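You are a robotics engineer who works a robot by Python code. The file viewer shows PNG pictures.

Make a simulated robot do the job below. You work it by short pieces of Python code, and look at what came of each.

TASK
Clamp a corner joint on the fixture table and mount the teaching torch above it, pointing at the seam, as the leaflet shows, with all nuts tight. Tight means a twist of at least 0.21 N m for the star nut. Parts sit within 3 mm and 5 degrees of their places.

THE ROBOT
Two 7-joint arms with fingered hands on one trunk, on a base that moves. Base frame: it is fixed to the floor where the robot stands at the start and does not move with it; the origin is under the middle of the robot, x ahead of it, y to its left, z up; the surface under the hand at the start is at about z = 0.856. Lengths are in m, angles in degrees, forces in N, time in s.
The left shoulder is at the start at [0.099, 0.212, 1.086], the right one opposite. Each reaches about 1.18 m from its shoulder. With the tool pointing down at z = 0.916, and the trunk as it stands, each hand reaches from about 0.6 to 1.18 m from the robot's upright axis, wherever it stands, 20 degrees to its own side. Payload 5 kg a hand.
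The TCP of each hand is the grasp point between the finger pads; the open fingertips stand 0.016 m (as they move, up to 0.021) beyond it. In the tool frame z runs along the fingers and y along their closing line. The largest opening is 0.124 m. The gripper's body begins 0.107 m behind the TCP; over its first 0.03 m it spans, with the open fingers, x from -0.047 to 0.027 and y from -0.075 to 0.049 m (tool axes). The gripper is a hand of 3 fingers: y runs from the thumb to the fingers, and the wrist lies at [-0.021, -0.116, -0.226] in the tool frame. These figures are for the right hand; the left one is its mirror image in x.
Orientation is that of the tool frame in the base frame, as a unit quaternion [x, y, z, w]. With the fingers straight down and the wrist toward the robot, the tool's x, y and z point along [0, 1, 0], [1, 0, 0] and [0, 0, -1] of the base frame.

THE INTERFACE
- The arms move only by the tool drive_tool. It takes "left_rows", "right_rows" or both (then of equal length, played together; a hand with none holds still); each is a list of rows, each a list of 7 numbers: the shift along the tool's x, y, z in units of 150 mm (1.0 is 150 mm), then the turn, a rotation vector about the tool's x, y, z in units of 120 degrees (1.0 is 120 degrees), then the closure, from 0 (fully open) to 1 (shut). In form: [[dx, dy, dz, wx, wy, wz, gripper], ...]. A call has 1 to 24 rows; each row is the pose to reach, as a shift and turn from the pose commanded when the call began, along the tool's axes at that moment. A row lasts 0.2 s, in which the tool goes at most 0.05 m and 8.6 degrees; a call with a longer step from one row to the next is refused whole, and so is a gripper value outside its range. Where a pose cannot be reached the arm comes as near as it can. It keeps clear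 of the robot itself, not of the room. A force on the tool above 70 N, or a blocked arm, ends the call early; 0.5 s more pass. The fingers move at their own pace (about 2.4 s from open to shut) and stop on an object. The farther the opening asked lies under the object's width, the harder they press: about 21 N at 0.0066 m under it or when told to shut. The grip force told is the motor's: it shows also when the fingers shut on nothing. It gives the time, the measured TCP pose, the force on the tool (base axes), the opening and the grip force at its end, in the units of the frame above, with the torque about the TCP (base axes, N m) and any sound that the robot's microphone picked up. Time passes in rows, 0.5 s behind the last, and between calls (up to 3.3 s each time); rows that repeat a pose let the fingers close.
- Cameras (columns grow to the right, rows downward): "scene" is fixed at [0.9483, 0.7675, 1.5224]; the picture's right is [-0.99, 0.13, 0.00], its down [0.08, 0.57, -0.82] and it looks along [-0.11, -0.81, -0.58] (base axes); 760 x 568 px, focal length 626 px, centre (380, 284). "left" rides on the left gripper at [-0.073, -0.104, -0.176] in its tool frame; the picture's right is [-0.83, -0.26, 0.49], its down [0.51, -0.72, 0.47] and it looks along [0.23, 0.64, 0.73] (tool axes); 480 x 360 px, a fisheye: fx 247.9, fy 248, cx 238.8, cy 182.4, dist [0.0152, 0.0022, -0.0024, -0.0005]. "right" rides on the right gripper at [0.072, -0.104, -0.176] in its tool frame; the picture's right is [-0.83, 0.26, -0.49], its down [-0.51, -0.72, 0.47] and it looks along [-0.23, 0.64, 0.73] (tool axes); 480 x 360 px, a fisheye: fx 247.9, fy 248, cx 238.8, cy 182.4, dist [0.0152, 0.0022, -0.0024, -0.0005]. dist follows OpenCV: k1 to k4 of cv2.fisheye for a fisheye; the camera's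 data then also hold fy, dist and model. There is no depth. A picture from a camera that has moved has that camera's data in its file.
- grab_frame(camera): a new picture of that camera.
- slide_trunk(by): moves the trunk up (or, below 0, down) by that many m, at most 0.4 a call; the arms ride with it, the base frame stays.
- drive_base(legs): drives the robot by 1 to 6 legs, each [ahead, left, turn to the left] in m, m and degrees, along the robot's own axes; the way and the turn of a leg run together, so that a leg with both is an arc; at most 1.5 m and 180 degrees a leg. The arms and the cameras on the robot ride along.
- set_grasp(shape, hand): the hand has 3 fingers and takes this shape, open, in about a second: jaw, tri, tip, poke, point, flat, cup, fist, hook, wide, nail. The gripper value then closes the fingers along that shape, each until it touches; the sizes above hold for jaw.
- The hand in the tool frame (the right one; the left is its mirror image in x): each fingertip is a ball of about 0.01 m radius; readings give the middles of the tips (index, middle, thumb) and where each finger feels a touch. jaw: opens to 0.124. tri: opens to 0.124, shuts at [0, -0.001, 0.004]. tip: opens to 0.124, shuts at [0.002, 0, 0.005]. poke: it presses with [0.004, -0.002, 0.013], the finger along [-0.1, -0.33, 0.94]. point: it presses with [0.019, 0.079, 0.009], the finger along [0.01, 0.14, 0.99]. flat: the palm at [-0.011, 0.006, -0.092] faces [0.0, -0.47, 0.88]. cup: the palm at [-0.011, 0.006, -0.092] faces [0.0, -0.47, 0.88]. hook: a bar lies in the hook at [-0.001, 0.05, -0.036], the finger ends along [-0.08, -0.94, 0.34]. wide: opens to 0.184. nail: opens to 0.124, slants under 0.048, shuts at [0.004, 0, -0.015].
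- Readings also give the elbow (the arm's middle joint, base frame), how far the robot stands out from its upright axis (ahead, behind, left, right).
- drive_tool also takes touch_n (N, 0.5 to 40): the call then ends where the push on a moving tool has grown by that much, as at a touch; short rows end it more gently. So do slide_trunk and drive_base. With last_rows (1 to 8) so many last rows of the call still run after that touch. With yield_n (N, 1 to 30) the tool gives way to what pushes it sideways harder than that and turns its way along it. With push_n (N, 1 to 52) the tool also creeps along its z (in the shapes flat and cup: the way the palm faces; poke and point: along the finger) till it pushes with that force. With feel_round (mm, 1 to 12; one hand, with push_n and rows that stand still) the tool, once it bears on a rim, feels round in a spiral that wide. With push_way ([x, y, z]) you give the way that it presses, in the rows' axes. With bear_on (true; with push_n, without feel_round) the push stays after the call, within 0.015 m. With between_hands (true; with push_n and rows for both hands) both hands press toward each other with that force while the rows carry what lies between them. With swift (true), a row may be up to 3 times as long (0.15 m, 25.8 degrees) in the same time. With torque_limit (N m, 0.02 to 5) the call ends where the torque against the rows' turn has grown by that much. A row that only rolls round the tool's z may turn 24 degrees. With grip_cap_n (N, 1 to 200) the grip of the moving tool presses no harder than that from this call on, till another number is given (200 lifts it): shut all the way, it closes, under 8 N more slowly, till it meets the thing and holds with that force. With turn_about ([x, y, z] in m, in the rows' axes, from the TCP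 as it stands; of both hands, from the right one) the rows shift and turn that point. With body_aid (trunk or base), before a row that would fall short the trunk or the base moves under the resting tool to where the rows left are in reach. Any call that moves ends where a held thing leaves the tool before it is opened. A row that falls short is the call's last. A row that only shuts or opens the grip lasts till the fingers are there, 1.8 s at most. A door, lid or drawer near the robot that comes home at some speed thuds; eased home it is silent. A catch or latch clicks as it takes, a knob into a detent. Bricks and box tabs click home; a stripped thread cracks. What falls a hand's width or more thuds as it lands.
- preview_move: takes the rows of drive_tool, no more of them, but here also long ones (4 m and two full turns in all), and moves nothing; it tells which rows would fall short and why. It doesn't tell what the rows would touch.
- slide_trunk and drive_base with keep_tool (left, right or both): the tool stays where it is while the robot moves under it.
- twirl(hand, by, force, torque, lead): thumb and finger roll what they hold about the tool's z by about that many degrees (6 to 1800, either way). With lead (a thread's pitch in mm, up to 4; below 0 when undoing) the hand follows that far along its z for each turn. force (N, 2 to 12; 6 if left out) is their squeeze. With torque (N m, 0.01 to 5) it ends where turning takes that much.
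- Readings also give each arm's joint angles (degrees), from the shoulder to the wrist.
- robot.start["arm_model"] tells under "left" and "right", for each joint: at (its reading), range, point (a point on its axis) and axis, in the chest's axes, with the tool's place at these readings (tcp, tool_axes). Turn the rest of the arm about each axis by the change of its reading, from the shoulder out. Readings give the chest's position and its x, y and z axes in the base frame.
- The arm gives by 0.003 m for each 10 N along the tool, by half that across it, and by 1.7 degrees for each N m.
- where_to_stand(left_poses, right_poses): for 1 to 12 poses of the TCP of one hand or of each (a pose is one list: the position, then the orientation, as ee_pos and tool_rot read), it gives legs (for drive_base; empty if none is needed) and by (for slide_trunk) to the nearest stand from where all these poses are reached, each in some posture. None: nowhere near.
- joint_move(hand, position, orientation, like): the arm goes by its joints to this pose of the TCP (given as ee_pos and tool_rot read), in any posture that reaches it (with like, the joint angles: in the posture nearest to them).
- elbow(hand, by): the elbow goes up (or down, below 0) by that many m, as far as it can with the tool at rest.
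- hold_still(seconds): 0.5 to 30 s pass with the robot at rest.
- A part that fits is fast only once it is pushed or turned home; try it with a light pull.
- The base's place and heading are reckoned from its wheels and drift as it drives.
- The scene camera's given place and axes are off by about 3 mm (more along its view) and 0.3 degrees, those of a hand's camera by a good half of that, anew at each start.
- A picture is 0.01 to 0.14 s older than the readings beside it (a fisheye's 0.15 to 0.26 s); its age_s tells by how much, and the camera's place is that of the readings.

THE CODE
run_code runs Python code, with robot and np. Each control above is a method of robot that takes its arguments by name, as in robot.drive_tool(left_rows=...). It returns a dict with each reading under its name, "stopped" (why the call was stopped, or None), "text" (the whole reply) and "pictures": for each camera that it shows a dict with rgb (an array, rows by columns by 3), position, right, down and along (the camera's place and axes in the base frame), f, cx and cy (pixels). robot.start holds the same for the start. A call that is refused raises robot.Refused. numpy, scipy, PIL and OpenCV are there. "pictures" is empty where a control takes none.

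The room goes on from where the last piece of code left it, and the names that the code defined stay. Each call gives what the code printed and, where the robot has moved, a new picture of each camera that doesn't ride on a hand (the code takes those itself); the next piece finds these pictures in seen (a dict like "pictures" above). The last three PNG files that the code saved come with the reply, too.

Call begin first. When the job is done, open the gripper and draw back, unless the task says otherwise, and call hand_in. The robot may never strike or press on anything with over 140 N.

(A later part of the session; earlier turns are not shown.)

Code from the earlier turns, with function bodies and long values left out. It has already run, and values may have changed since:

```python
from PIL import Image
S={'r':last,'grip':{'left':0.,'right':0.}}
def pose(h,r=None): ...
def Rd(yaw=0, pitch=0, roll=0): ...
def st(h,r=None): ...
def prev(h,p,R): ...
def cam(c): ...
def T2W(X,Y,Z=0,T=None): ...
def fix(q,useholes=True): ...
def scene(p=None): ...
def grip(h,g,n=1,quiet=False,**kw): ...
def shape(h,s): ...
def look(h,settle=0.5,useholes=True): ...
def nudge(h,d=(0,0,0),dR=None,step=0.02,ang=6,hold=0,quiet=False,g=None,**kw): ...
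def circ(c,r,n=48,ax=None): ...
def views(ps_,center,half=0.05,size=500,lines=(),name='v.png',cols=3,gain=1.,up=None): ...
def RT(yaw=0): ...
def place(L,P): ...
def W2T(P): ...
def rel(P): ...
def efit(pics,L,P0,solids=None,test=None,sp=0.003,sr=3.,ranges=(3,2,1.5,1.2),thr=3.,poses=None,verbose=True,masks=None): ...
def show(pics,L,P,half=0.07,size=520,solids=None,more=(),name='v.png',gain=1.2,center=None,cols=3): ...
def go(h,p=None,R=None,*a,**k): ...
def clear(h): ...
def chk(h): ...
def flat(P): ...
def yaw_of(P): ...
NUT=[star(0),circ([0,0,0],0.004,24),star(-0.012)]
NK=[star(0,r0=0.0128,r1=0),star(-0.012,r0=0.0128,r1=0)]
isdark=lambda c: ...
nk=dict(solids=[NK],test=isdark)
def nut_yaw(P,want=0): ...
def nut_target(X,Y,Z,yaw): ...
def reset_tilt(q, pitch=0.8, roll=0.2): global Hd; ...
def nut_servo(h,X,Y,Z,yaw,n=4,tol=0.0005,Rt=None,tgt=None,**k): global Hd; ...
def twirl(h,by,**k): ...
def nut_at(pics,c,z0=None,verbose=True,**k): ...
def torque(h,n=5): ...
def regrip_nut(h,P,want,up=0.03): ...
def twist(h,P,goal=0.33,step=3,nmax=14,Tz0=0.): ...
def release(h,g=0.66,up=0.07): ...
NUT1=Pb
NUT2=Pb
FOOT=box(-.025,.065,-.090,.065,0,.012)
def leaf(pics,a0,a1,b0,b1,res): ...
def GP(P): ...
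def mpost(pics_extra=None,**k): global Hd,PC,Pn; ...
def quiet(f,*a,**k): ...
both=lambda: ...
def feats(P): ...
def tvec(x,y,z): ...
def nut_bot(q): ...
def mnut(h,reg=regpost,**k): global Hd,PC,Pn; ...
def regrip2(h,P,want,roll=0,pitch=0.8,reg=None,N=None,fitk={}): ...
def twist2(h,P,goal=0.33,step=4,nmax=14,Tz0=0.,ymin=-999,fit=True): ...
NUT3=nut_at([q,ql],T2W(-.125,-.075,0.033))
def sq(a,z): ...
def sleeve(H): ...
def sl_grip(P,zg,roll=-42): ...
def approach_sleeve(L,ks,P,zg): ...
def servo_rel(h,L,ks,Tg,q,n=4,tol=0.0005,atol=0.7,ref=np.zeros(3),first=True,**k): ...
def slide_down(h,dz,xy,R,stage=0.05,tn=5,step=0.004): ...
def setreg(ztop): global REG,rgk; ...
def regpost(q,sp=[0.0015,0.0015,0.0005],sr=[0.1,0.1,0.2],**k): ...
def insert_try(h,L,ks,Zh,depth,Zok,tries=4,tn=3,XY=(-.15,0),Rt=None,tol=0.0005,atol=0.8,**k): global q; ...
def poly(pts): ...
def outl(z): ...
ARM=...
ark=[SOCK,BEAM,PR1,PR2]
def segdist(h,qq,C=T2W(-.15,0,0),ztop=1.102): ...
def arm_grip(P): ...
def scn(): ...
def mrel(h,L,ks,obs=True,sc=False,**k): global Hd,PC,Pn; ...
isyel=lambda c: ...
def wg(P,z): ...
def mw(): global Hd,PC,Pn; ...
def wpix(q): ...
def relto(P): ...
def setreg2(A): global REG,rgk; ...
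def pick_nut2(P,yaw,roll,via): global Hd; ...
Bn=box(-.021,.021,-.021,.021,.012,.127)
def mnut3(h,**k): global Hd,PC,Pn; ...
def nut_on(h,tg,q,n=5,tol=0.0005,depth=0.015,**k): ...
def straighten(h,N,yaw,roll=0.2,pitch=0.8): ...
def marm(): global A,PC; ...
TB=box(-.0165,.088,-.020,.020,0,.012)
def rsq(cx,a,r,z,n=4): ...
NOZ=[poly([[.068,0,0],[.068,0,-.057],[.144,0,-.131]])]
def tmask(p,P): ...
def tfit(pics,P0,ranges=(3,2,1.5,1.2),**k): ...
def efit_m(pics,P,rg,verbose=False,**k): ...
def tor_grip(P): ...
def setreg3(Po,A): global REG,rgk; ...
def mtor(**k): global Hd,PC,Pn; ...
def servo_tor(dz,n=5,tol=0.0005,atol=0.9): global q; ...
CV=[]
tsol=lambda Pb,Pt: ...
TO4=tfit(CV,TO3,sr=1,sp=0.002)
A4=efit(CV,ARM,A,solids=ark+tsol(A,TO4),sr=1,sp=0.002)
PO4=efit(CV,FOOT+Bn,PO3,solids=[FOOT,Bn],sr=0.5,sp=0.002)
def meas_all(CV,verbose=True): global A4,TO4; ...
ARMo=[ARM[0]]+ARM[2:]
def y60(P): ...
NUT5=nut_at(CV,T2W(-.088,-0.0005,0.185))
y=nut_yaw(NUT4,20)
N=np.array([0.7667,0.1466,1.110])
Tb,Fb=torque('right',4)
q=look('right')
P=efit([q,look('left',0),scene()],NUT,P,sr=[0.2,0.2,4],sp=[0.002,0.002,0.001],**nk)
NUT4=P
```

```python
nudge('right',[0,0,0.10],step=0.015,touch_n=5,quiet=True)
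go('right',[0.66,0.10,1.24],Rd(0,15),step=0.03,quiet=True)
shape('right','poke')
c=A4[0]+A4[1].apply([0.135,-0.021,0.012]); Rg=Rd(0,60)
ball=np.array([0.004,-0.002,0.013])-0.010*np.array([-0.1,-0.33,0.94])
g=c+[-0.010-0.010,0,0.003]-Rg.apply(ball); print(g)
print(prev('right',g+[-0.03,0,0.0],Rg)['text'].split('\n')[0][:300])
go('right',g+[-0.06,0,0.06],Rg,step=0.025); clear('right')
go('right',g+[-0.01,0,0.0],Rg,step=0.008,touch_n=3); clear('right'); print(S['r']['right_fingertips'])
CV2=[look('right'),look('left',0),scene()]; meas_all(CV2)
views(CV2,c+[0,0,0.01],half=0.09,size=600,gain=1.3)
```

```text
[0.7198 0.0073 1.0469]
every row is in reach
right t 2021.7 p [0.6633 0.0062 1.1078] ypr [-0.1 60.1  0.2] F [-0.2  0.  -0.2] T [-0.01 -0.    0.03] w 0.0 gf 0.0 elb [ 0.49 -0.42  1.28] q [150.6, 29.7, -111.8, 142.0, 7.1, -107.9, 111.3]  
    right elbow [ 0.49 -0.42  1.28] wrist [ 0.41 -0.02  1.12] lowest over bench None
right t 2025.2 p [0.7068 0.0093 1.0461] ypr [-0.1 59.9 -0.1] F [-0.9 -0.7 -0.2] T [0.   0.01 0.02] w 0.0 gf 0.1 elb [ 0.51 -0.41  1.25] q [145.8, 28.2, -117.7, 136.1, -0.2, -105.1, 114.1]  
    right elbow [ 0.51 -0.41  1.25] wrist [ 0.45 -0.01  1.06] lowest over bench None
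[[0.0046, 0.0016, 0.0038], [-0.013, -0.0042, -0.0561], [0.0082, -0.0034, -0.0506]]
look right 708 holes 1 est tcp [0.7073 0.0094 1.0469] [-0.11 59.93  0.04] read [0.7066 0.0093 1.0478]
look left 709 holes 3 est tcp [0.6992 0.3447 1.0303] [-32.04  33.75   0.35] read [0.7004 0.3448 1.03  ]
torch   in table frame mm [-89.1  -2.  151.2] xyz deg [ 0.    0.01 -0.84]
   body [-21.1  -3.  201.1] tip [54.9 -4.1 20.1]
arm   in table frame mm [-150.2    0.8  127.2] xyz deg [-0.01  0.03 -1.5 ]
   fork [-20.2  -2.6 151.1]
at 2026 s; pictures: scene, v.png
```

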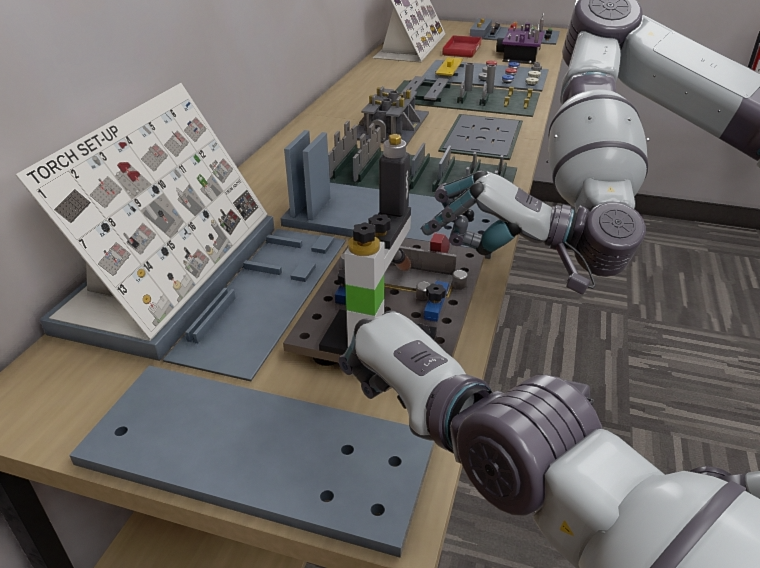

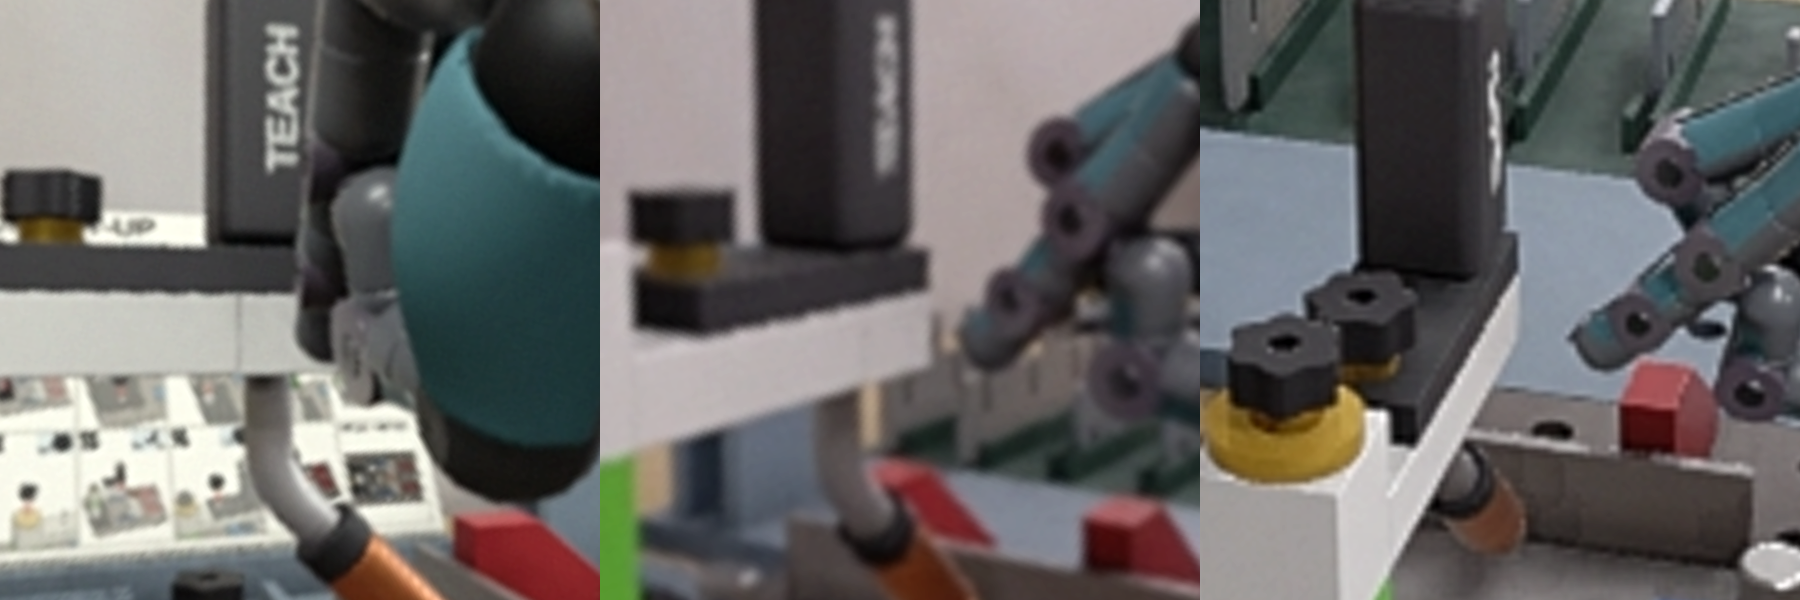

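```python
def mfork():
    global CV2
    CV2=[quiet(look,'right'),quiet(look,'left',0),scene()]; quiet(meas_all,CV2)
    f=W2T(A4[0]+A4[1].apply([.13,0,.024])); b=W2T(TO4[0]+TO4[1].apply([.068,0,.05]))
    print('  arm yaw %.2f fork Y %.1f socket Y %.1f | torch yaw %.2f body Y %.1f'%(np.degrees((RT().inv()*A4[1]).as_euler('xyz')[2]),f[1]*1e3,W2T(A4[0])[1]*1e3,np.degrees((RT().inv()*TO4[1]).as_euler('xyz')[2]),b[1]*1e3)); return f[1]
Tb,Fb=torque('right',3)
r=nudge('right',[0.014,0,0],step=0.002,touch_n=2.5,quiet=True)
r=nudge('right',[0.012,0,0],step=0.0007,touch_n=2.5)
y=mfork(); Fm=torque('right',2)[1]-Fb; print('   F',Fm.round(1),S['r'].get('right_touch'))
for i in range(7):
    if y>0.0002 or -Fm[0]>8.5: break
    nudge('right',[0.0012,0,0],step=0.0004,quiet=True); y=mfork(); Fm=torque('right',2)[1]-Fb; print('   F',Fm.round(1),pose('right')[0])
nudge('right',[-0.02,0,0],step=0.003,quiet=True); y=mfork()
```

```text
right t 2033.4 p [0.7299 0.0093 1.0475] ypr [-0.1 59.9 -0.1] F [-1.8  0.4 -1.6] T [0.02 0.02 0.01] w 0.0 gf 0.0 elb [ 0.51 -0.41  1.24] q [146.5, 28.8, -117.7, 133.4, 0.1, -101.7, 114.0] STOP: stopped in row 18 (right hand): the force on the tool changed by as much as was asked; the commanded pose now lies on the row's line, as far along as the tool got
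    ['right_touch: [[0.0079, 0.0034, 0.0143], -, -]']
  arm yaw -0.82 fork Y -1.2 socket Y 0.7 | torch yaw 0.20 body Y -1.2
   F [-1.6  0.1  0.1] None
  arm yaw 0.46 fork Y 1.9 socket Y 0.8 | torch yaw 0.67 body Y 0.6
   F [-0.5  0.9  0.1] [0.7328 0.0101 1.0468]
  arm yaw 0.82 fork Y 2.1 socket Y 0.2 | torch yaw 2.16 body Y 2.7
at 2040 s; pictures: scene
```

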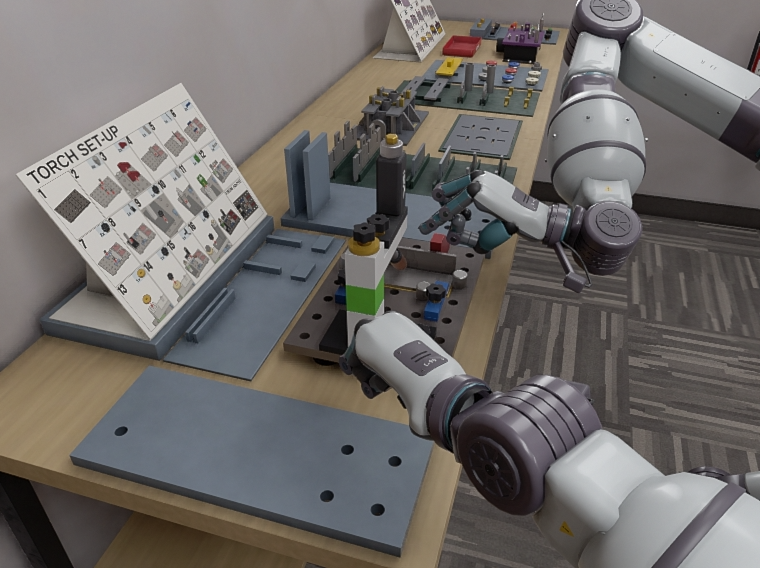

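```python
def survey():
    CV=[]
    for p,R in (([0.70,-0.10,1.10],Rd(5,28)),([0.80,-0.22,1.09],Rd(55,22))):
        go('right',p,R,step=0.02,quiet=True); CV.append(look('right'))
    CV.append(look('left',0)); CV.append(scene()); return CV
nudge('right',[-0.05,-0.03,0.04],step=0.015,quiet=True); shape('right','fist')
go('right',[0.66,-0.10,1.10],Rd(5,35),step=0.02,quiet=True)
CV=survey(); meas_all(CV); meas_all(CV)
PO5=efit(CV,FOOT+Bn,PO4,solids=[FOOT,Bn],sr=0.5,sp=0.002); rel(PO5)
for n,Nn in (('foot nut',NUT3),('column nut',NUT4),('torch nut',NUT5)):
    P=efit(CV,NUT,flat(Nn),sr=[0.2,0.2,6],sp=[0.0015,0.0015,0.001],verbose=False,**nk)
    print(n,'then',(W2T(Nn[0])*1e3).round(1),round(y60(Nn),1),'now',(W2T(P[0])*1e3).round(1),round(y60(P),1))
show(CV,ARMo,A4,solids=ark+tsol(A4,TO4),half=0.15,size=700,cols=2,gain=1.2,more=[place(TB+NOZ,TO4)],center=T2W(-.05,0,0.12))
```

```text
!! off by 0.0784 ['right hand out of reach, approached as far as the arm can: row 1 (row 1: joint 4 at its end (1 is at the shoulder); short by 0.02 m and 6.0 degrees)']
right t 2043.6 p [ 0.6639 -0.0226  1.0887] ypr [-0.2 60.  -0.1] F [-0.1 -0.6  0.2] T [0.03 0.   0.  ] w 0.0 gf 0.1 elb [ 0.48 -0.45  1.27] q [151.7, 33.4, -114.5, 143.8, 5.0, -106.2, 111.7]  
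look right 716 holes 3 est tcp [ 0.6996 -0.0987  1.1009] [ 5.38 27.72 -0.31] read [ 0.6991 -0.0988  1.1018]
look right 717 holes 6 est tcp [ 0.7976 -0.2212  1.0874] [54.8  22.38 -0.1 ] read [ 0.7993 -0.2209  1.0863]
look left 718 holes 3 est tcp [0.6991 0.3441 1.03  ] [-32.07  33.82   0.4 ] read [0.7    0.3441 1.0296]
torch   in table frame mm [-87.5   1.8 150.8] xyz deg [-0.02 -0.    0.68]
   body [-19.5   2.6 200.8] tip [56.5  3.4 19.8]
arm   in table frame mm [-149.8    0.9  126.9] xyz deg [-0.01 -0.03  0.85]
   fork [-19.8   2.8 151. ]
torch   in table frame mm [-87.5   1.8 150.8] xyz deg [-0.02 -0.    0.67]
   body [-19.5   2.6 200.8] tip [56.5  3.4 19.8]
arm   in table frame mm [-149.8    0.9  126.9] xyz deg [-0.01 -0.03  0.85]
   fork [-19.8   2.8 151. ]
efit n [824, 893, 880, 776] shift mm [-0.  -0.2 -0. ] rot [ 0.2 -0.1  0.1] sd [0.05 0.05 0.05] [0.06 0.04 0.06]
   in table frame mm [-149.8    0.8   -0.3] xyz deg [ 0.07 -0.05  0.05]
foot nut then [-124.4  -74.    34.2] 19.4 now [-125.2  -74.6   33.4] 19.7
column nut then [-150.4    0.5  206.9] 14.8 now [-148.7    0.6  205.5] 12.4
torch nut then [-87.4  -0.7 186.4] -18.4 now [-87.    1.3 186.2] -17.9
at 2048 s; pictures: scene, v.png
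```

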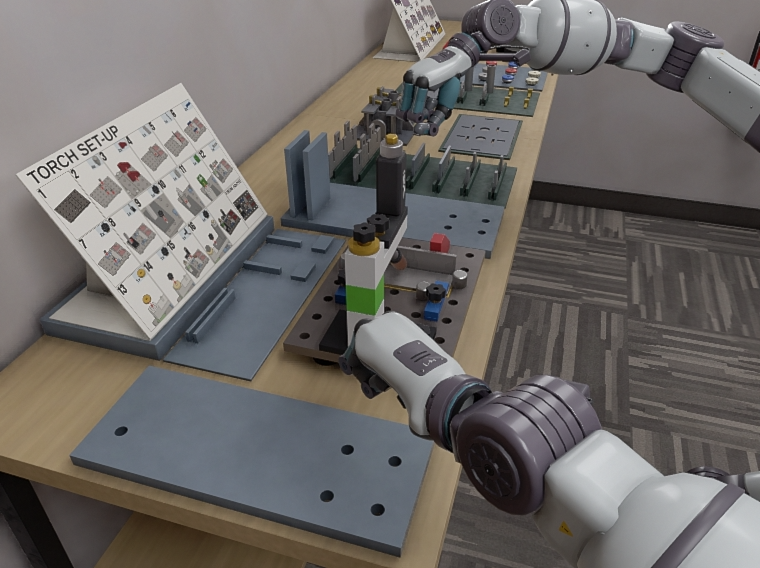

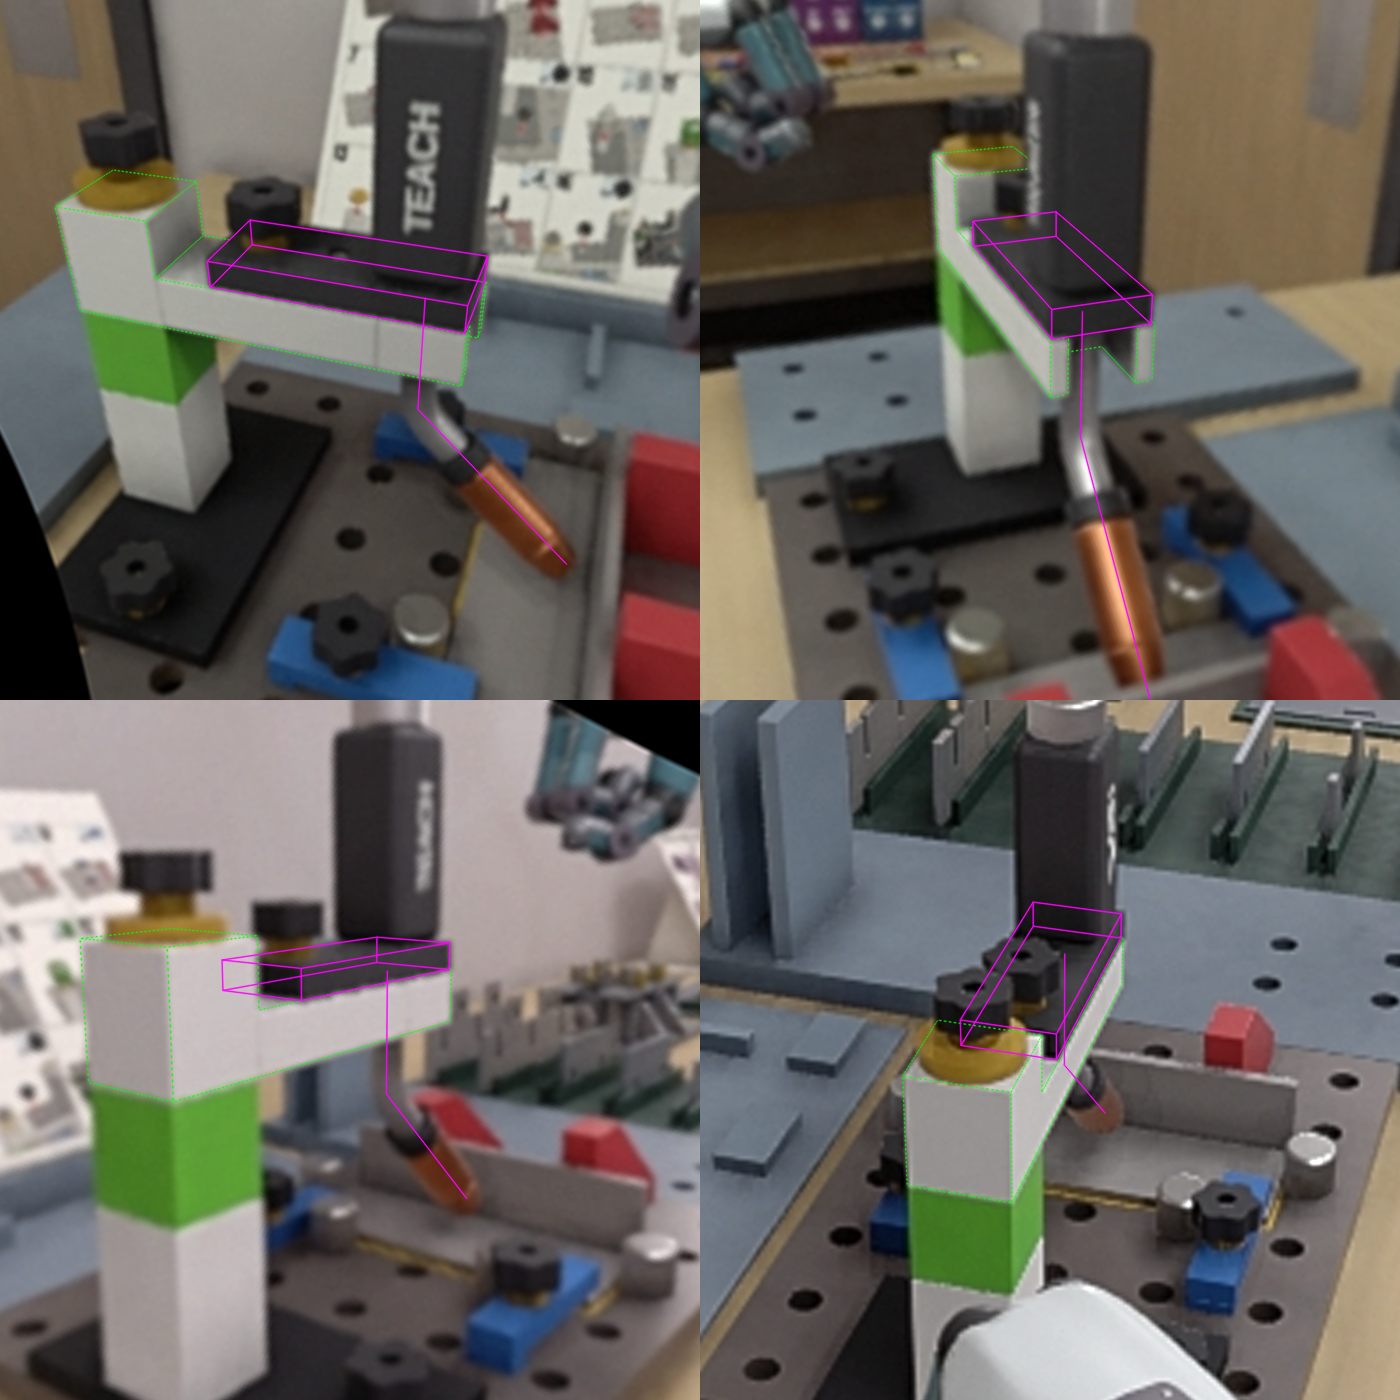

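```python
import inspect
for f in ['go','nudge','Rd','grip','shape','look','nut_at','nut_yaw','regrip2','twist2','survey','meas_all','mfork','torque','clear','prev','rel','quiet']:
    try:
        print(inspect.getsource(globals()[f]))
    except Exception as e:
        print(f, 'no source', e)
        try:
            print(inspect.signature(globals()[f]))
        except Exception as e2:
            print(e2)
print(NUT4, NUT5)
```

```text
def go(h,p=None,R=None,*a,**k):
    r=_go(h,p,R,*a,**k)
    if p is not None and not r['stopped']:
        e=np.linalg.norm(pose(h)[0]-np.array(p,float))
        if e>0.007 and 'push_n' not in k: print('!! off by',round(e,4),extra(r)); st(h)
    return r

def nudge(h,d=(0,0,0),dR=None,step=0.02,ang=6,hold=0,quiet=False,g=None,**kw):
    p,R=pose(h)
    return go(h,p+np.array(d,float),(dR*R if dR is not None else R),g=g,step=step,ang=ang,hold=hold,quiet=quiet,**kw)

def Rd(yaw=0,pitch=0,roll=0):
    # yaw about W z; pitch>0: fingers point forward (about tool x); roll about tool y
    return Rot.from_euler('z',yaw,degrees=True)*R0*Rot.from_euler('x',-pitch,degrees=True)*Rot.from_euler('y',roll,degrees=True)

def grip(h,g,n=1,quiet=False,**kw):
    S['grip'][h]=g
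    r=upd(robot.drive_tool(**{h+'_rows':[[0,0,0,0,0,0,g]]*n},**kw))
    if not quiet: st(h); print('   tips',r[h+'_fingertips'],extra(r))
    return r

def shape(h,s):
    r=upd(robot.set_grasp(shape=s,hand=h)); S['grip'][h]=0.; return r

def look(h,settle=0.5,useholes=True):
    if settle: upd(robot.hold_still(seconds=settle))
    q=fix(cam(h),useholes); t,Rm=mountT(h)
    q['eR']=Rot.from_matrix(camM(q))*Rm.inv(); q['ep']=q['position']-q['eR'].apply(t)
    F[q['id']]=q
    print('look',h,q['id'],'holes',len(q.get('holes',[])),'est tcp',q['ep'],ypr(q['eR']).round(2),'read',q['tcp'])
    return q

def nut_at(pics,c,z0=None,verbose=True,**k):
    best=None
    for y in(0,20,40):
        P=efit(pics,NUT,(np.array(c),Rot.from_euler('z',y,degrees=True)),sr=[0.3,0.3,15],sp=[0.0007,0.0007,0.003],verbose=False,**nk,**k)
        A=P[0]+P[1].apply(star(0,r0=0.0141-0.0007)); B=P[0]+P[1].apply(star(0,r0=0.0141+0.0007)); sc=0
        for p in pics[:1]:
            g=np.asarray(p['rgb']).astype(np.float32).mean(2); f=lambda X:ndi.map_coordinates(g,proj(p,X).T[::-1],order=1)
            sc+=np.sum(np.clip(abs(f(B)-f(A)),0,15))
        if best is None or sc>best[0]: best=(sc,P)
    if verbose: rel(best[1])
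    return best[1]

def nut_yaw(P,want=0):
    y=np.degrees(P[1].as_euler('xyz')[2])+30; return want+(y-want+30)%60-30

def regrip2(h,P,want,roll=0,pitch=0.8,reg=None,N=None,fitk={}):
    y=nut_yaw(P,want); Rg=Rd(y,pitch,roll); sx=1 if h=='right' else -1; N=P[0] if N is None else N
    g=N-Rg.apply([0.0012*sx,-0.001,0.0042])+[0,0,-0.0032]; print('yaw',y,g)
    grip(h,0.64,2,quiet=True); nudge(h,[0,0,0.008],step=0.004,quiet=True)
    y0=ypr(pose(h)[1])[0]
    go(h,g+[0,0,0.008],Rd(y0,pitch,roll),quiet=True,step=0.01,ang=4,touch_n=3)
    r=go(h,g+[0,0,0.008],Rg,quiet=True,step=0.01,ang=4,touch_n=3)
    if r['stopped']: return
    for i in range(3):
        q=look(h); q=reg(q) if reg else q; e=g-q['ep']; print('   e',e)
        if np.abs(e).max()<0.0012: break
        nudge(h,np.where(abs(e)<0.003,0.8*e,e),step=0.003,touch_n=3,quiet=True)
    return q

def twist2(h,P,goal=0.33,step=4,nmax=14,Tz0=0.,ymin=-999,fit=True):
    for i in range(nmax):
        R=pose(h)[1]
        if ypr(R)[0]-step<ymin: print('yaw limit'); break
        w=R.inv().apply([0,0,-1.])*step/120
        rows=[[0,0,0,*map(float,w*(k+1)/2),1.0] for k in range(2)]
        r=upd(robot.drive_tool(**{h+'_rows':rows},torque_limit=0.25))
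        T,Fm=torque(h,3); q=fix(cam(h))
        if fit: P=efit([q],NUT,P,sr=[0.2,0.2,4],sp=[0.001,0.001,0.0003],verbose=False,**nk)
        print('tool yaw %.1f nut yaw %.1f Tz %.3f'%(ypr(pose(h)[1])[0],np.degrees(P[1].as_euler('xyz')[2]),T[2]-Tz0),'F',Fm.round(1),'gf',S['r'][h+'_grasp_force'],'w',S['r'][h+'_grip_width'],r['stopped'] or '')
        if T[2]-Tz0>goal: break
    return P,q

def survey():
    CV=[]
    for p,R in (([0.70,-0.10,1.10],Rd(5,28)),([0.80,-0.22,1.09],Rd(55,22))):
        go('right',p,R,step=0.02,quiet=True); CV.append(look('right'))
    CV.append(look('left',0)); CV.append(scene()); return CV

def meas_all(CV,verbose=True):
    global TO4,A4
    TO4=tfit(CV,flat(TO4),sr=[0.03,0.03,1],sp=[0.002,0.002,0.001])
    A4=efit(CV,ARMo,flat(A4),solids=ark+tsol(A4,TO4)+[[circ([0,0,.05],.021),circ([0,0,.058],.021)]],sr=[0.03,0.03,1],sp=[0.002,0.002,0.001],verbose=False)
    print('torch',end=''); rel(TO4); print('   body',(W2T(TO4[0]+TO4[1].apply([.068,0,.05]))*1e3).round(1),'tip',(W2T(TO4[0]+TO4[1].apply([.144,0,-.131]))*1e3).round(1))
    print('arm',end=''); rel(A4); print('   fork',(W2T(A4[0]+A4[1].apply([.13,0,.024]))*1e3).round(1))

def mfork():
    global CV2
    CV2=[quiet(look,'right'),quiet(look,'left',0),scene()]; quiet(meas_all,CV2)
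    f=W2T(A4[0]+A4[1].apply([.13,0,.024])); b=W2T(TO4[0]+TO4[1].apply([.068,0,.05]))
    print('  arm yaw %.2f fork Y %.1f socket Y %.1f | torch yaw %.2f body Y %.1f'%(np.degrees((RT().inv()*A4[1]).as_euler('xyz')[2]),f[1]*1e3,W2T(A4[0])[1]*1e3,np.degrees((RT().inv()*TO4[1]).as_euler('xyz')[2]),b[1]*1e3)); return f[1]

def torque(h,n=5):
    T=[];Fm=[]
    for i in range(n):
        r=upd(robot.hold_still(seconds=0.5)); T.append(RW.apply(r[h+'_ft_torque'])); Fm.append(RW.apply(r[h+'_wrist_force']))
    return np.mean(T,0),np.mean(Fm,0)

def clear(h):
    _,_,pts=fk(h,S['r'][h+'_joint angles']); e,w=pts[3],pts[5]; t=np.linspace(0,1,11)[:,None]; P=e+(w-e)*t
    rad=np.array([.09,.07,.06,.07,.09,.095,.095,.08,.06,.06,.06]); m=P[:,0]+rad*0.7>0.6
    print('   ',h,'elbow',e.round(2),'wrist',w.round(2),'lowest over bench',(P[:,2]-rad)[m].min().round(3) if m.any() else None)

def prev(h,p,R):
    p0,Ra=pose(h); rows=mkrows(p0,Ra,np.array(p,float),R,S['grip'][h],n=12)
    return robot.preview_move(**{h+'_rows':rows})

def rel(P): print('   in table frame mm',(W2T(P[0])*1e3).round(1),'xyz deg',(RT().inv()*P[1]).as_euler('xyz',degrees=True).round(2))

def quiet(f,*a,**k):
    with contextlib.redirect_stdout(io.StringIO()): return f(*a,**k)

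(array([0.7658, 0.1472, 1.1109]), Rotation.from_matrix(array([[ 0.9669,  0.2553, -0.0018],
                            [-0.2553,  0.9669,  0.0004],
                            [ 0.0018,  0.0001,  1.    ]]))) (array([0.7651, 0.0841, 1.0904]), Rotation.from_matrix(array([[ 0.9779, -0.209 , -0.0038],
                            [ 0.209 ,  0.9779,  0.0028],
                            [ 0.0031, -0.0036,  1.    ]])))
at 2048 s; pictures: none, as the robot has not moved
```

```python
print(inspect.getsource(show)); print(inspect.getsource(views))
print(T2W([-0.0875,0.0015,0.185]) if True else '')
st('right'); st('left')
mfork()
from PIL import Image
im=np.asarray(CV2[2]['rgb']); Image.fromarray(im).resize((1520,1136),Image.LANCZOS).save('/tmp/s.png')
Image.fromarray(np.hstack([CV2[0]['rgb'],CV2[1]['rgb']])).resize((1920,720),Image.LANCZOS).save('/tmp/h.png')
```

```text
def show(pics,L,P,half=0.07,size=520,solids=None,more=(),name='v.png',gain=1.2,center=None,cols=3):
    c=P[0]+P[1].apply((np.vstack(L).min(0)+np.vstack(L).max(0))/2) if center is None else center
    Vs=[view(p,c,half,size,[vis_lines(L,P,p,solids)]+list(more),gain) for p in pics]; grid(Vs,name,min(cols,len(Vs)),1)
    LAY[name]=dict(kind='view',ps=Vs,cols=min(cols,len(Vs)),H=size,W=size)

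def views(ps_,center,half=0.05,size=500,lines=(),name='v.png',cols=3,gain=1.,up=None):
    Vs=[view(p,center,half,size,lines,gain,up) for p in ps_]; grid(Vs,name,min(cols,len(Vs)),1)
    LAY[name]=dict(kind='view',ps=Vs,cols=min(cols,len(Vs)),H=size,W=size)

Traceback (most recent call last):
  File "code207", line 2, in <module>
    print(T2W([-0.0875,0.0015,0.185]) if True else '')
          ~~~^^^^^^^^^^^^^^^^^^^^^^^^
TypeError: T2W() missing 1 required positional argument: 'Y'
at 2048 s; pictures: none, as the robot has not moved
```

```python
print(T2W(-0.0875,0.0015,0.185))
st('right'); st('left')
mfork()
from PIL import Image
im=np.asarray(CV2[2]['rgb']); Image.fromarray(im).resize((1520,1136),Image.LANCZOS).save('/tmp/s.png')
Image.fromarray(np.hstack([CV2[0]['rgb'],CV2[1]['rgb']])).resize((1920,720),Image.LANCZOS).save('/tmp/h.png')
```

```text
[0.7673 0.0843 1.089 ]
right t 2048.1 p [ 0.7993 -0.2209  1.0863] ypr [54.8 22.3 -0.2] F [ 0.   0.4 -0.6] T [-0.04  0.01 -0.02] w 0.0 gf 0.1 elb [ 0.34 -0.62  1.16] q [140.8, 63.3, -91.4, 99.3, 120.8, -45.0, -25.4]  
left t 2048.1 p [0.7    0.3441 1.0296] ypr [-32.   33.9   0.4] F [-0.6  0.2 -0.7] T [-0.01 -0.   -0.01] w 0.0 gf 0.0 elb [0.14 0.69 1.1 ] q [68.1, 89.6, -24.9, 123.0, 90.0, -25.7, 3.7]  
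  arm yaw 0.91 fork Y 2.6 socket Y 0.5 | torch yaw 2.04 body Y 2.9
at 2049 s; pictures: scene, s.png, h.png
```

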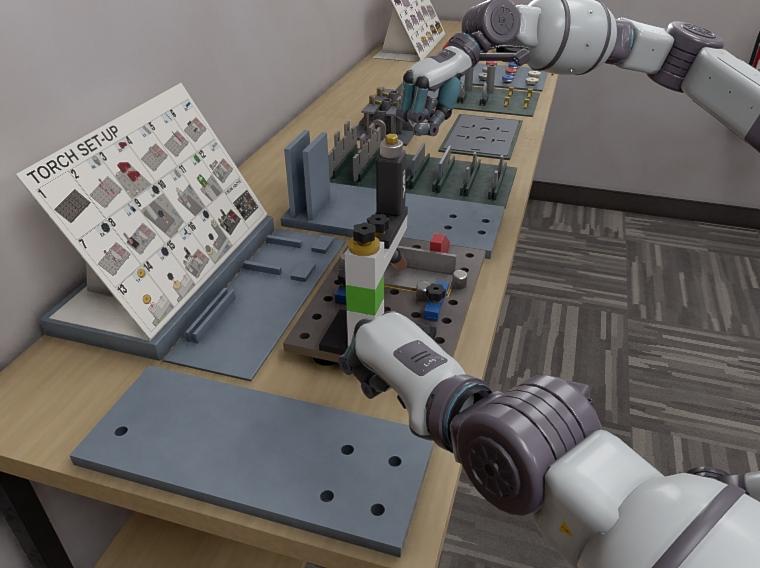

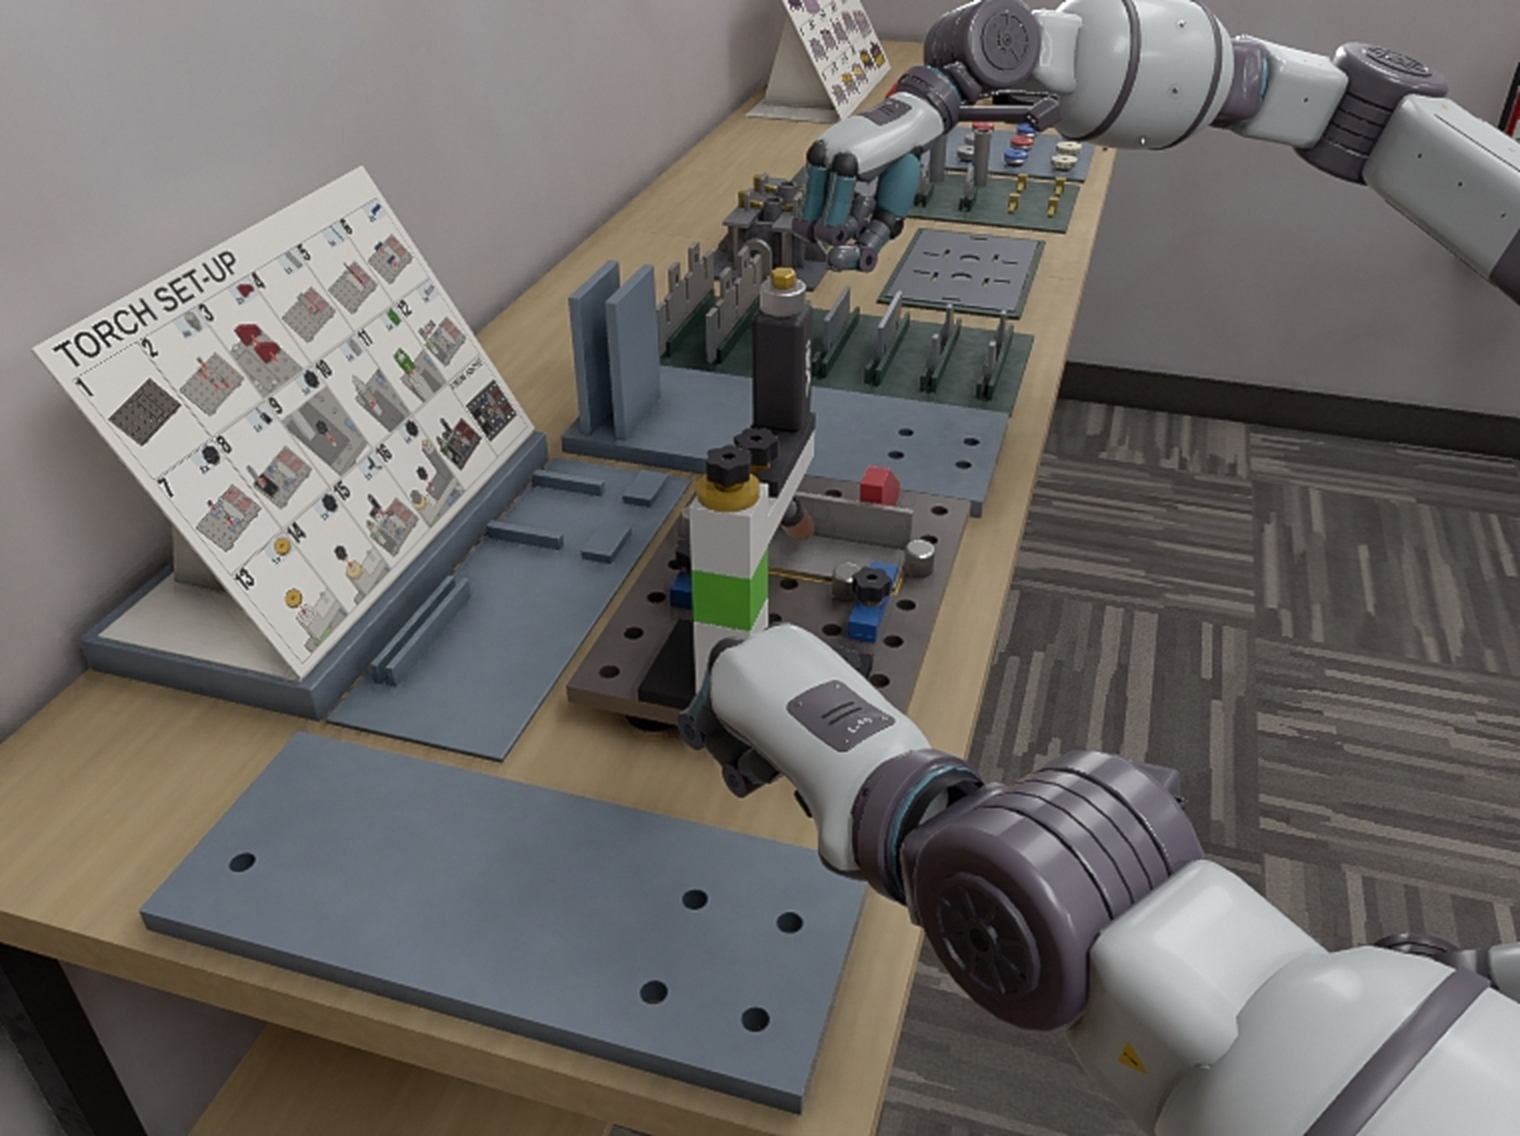

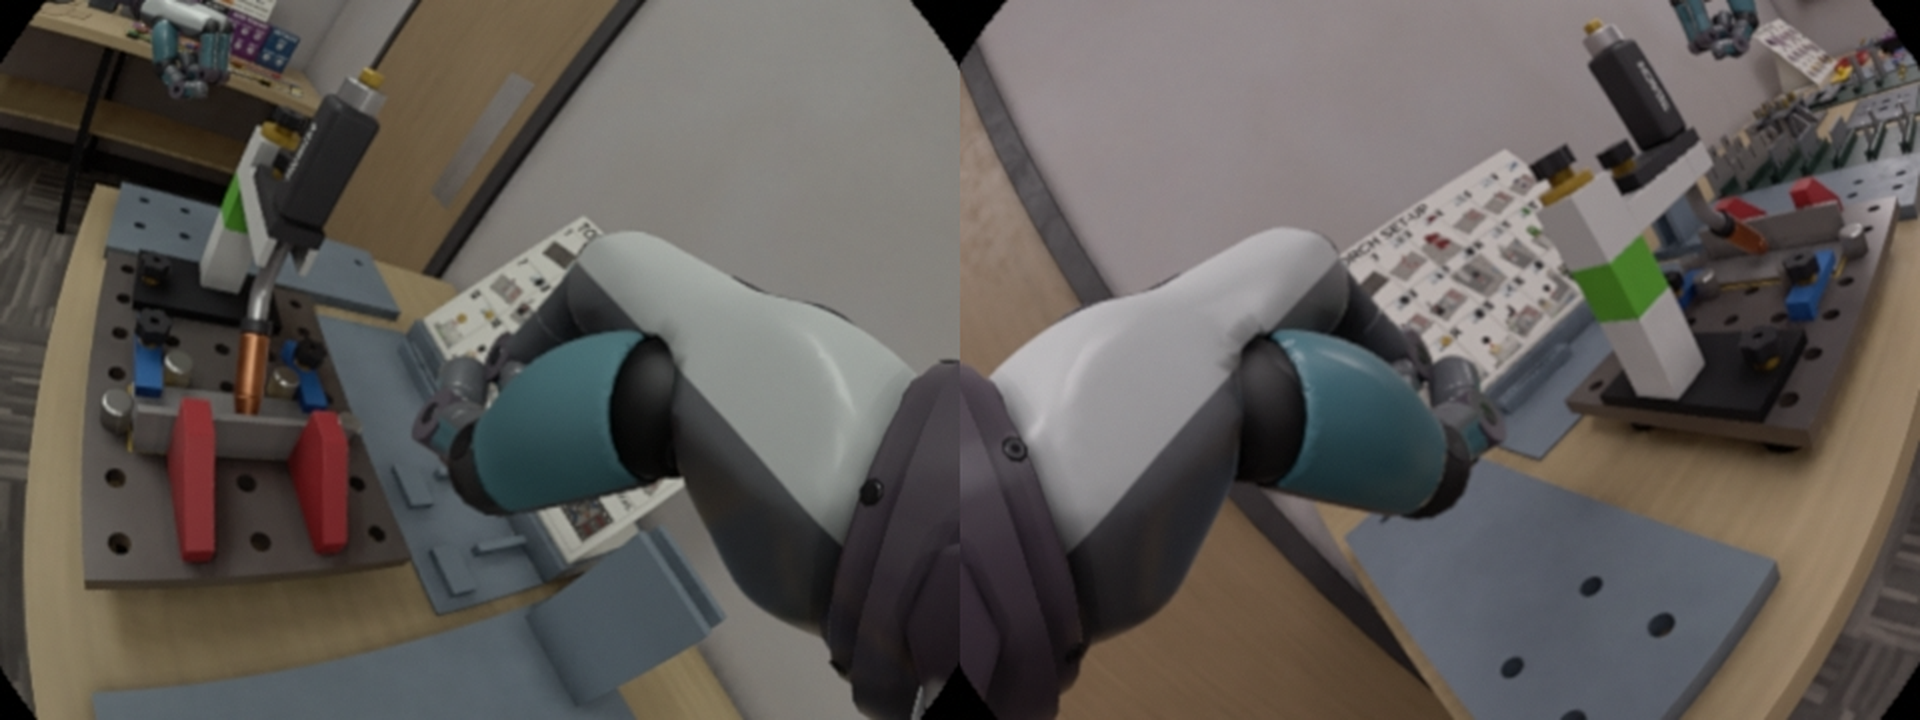

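```python
go('right',[0.76,-0.15,1.25],Rd(20,5),step=0.03,quiet=True); shape('right','tip'); grip('right',0.64,2,quiet=True)
N=T2W(-0.0875,0.0015,0.185)
y=nut_yaw(NUT5,0); print(y)
go('right',[N[0],N[1]+0.004,1.25],Rd(y,0.8,-18),step=0.03,quiet=True)
r=go('right',[N[0],N[1]+0.004,1.15],Rd(y,0.8,-18),step=0.012,touch_n=3,quiet=True); print(r['stopped'])
r=go('right',[N[0],N[1]+0.001,1.118],Rd(y,0.8,-18),step=0.008,touch_n=3); print(r['stopped'])
q=look('right'); ql=look('left',0); sc=scene()
P=efit([q,ql,sc],NUT,(N,flat(NUT5)[1]),sr=[0.2,0.2,4],sp=[0.002,0.002,0.0003],**nk); print(P[0],nut_yaw(P,0)); rel(P)
show([q,ql,sc],NUT,P,solids=[NK],half=0.07,size=600,gain=1.5)
```

```text
-17.937303833248166
None
right t 2064.4 p [0.7674 0.0875 1.118 ] ypr [-17.4   1.  -18.1] F [0.5 1.  0. ] T [ 0.01 -0.02  0.02] w 0.0463 gf 0.1 elb [ 0.53 -0.25  1.31] q [152.1, 8.8, -95.1, 85.4, 77.1, -107.4, 80.4]  
None
look right 721 holes 2 est tcp [0.7675 0.0876 1.1183] [-17.45   1.09 -18.03] read [0.7674 0.0873 1.1179]
look left 722 holes 2 est tcp [0.7001 0.3444 1.0303] [-32.05  33.85   0.46] read [0.6999 0.3446 1.0303]
efit n [126, 105, 133] shift mm [ 0.4 -2.   0.2] rot [-0.1  0.   1.7] sd [0.13 0.21 0.16] [0.19 0.19 1.15]
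[0.7677 0.0823 1.0892] -16.27182160566676
   in table frame mm [-85.5   1.9 185.2] xyz deg [ -0.05   0.03 103.3 ]
at 2065 s; pictures: scene, v.png
```

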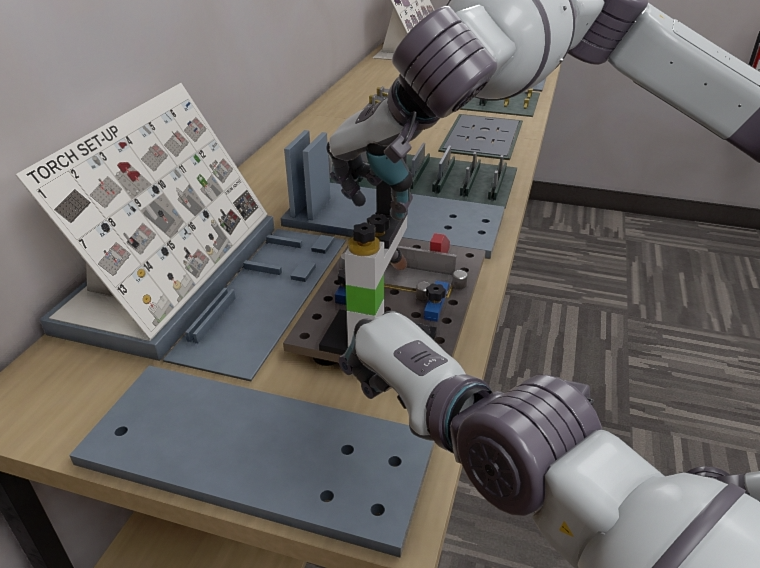

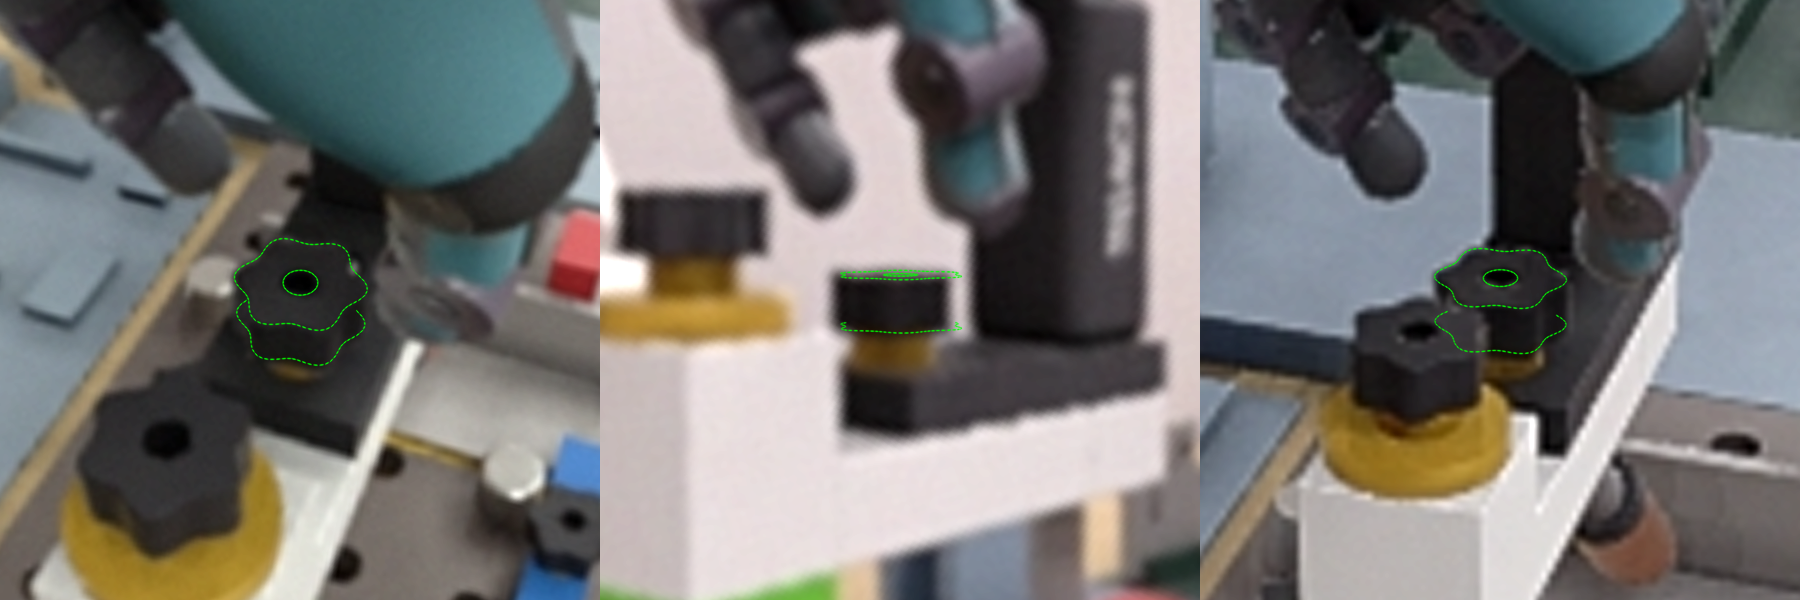

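```python
def m2():
    global A4,TO4
    a,t=A4,TO4
    C=[quiet(look,'left',0),scene()]; quiet(meas_all,C)
    f=W2T(A4[0]+A4[1].apply([.13,0,.024])); b=W2T(TO4[0]+TO4[1].apply([.068,0,.05])); tp=W2T(TO4[0]+TO4[1].apply([.144,0,-.131]))
    print('  arm yaw %.2f fork Y %.1f socket Y %.1f | torch yaw %.2f body Y %.1f tip Y %.1f'%(np.degrees((RT().inv()*A4[1]).as_euler('xyz')[2]),f[1]*1e3,W2T(A4[0])[1]*1e3,np.degrees((RT().inv()*TO4[1]).as_euler('xyz')[2]),b[1]*1e3,tp[1]*1e3))
    return C
C0=m2()
N=T2W(-0.0872,0.0012,0.185); P=(N,flat(P)[1])
q=regrip2('right',P,-10,roll=-18,N=N); st('right')
Tb,Fb=torque('right',4); print(Tb,Fb)
grip('right',1.0,4,grip_cap_n=200)
print(torque('right',3)[1]-Fb)
C1=m2()
P=efit([fix(cam('right'))],NUT,P,sr=[0.2,0.2,4],sp=[0.001,0.001,0.0003],**nk)
P,q=twist2('right',P,goal=0.29,step=3,nmax=8,Tz0=Tb[2],ymin=-34)
chk('right'); C2=m2()
views([look('right',0),C2[0],C2[1]],N+[0,-0.01,0.0],half=0.095,size=600,gain=1.5)
```

```text
arm yaw 0.79 fork Y 2.1 socket Y 0.3 | torch yaw 0.76 body Y 1.5 tip Y 2.5
yaw -16.27182160566676 [0.7679 0.0839 1.0901]
look right 724 holes 2 est tcp [0.7689 0.085  1.098 ] [-16.54   0.74 -18.28] read [0.7684 0.0849 1.0976]
   e [-0.001  -0.0011 -0.0079]
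look right 725 holes 2 est tcp [0.7668 0.0835 1.089 ] [-16.54   0.75 -18.28] read [0.7665 0.0838 1.0891]
   e [0.0011 0.0003 0.0012]
right t 2070.8 p [0.7665 0.0838 1.0891] ypr [-16.6   0.8 -18.3] F [-0.7 -0.2  0. ] T [-0.02  0.01 -0.01] w 0.0463 gf 0.0 elb [ 0.53 -0.26  1.3 ] q [150.9, 9.6, -96.6, 87.5, 76.6, -105.6, 81.4]  
[ 0.0126  0.0085 -0.0075] [ 0.2635 -0.154   0.    ]
right t 2075.0 p [0.7663 0.0838 1.0889] ypr [-16.6   0.8 -18.3] F [0.5 0.1 1.2] T [ 0.01 -0.    0.  ] w 0.025 gf 21.1 elb [ 0.53 -0.26  1.3 ] q [150.9, 9.6, -96.6, 87.6, 76.6, -105.6, 81.5]  
   tips [[0.0012, 0.0215, 0.005], [-0.0132, -0.0032, -0.0662], [0.0004, -0.0217, 0.0032]] ['right_touch: [[0.0011, 0.0148, 0.0047], -, [0.0011, -0.0146, 0.0026]]']
[-1.069   0.1504 -0.4667]
  arm yaw 0.77 fork Y 2.1 socket Y 0.3 | torch yaw 0.80 body Y 1.2 tip Y 2.2
efit n [110] shift mm [ 0.1 -1.3  0.2] rot [ 0. -0.  1.] sd [0.18 0.32 0.28] [0.2  0.2  1.19]
tool yaw -19.4 nut yaw 15.1 Tz 0.148 F [ 0.1  2.2 -0.5] gf 20.5 w 0.0245 
tool yaw -22.0 nut yaw 14.8 Tz 0.211 F [0.3 1.4 0.5] gf 20.9 w 0.0245 
tool yaw -24.8 nut yaw 13.9 Tz 0.328 F [ 0.  -0.3  0.4] gf 20.5 w 0.0249 
   w 0.0249 [[0.0003, 0.0152, 0.0056], None, [-0.0004, -0.0143, 0.0036]]
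  arm yaw 0.14 fork Y 0.5 socket Y 0.2 | torch yaw 0.19 body Y -0.3 tip Y -0.1
look right 732 holes 2 est tcp [0.7675 0.0844 1.0884] [-24.74   0.9  -18.01] read [0.7661 0.084  1.0887]
at 2083 s; pictures: scene, v.png
```

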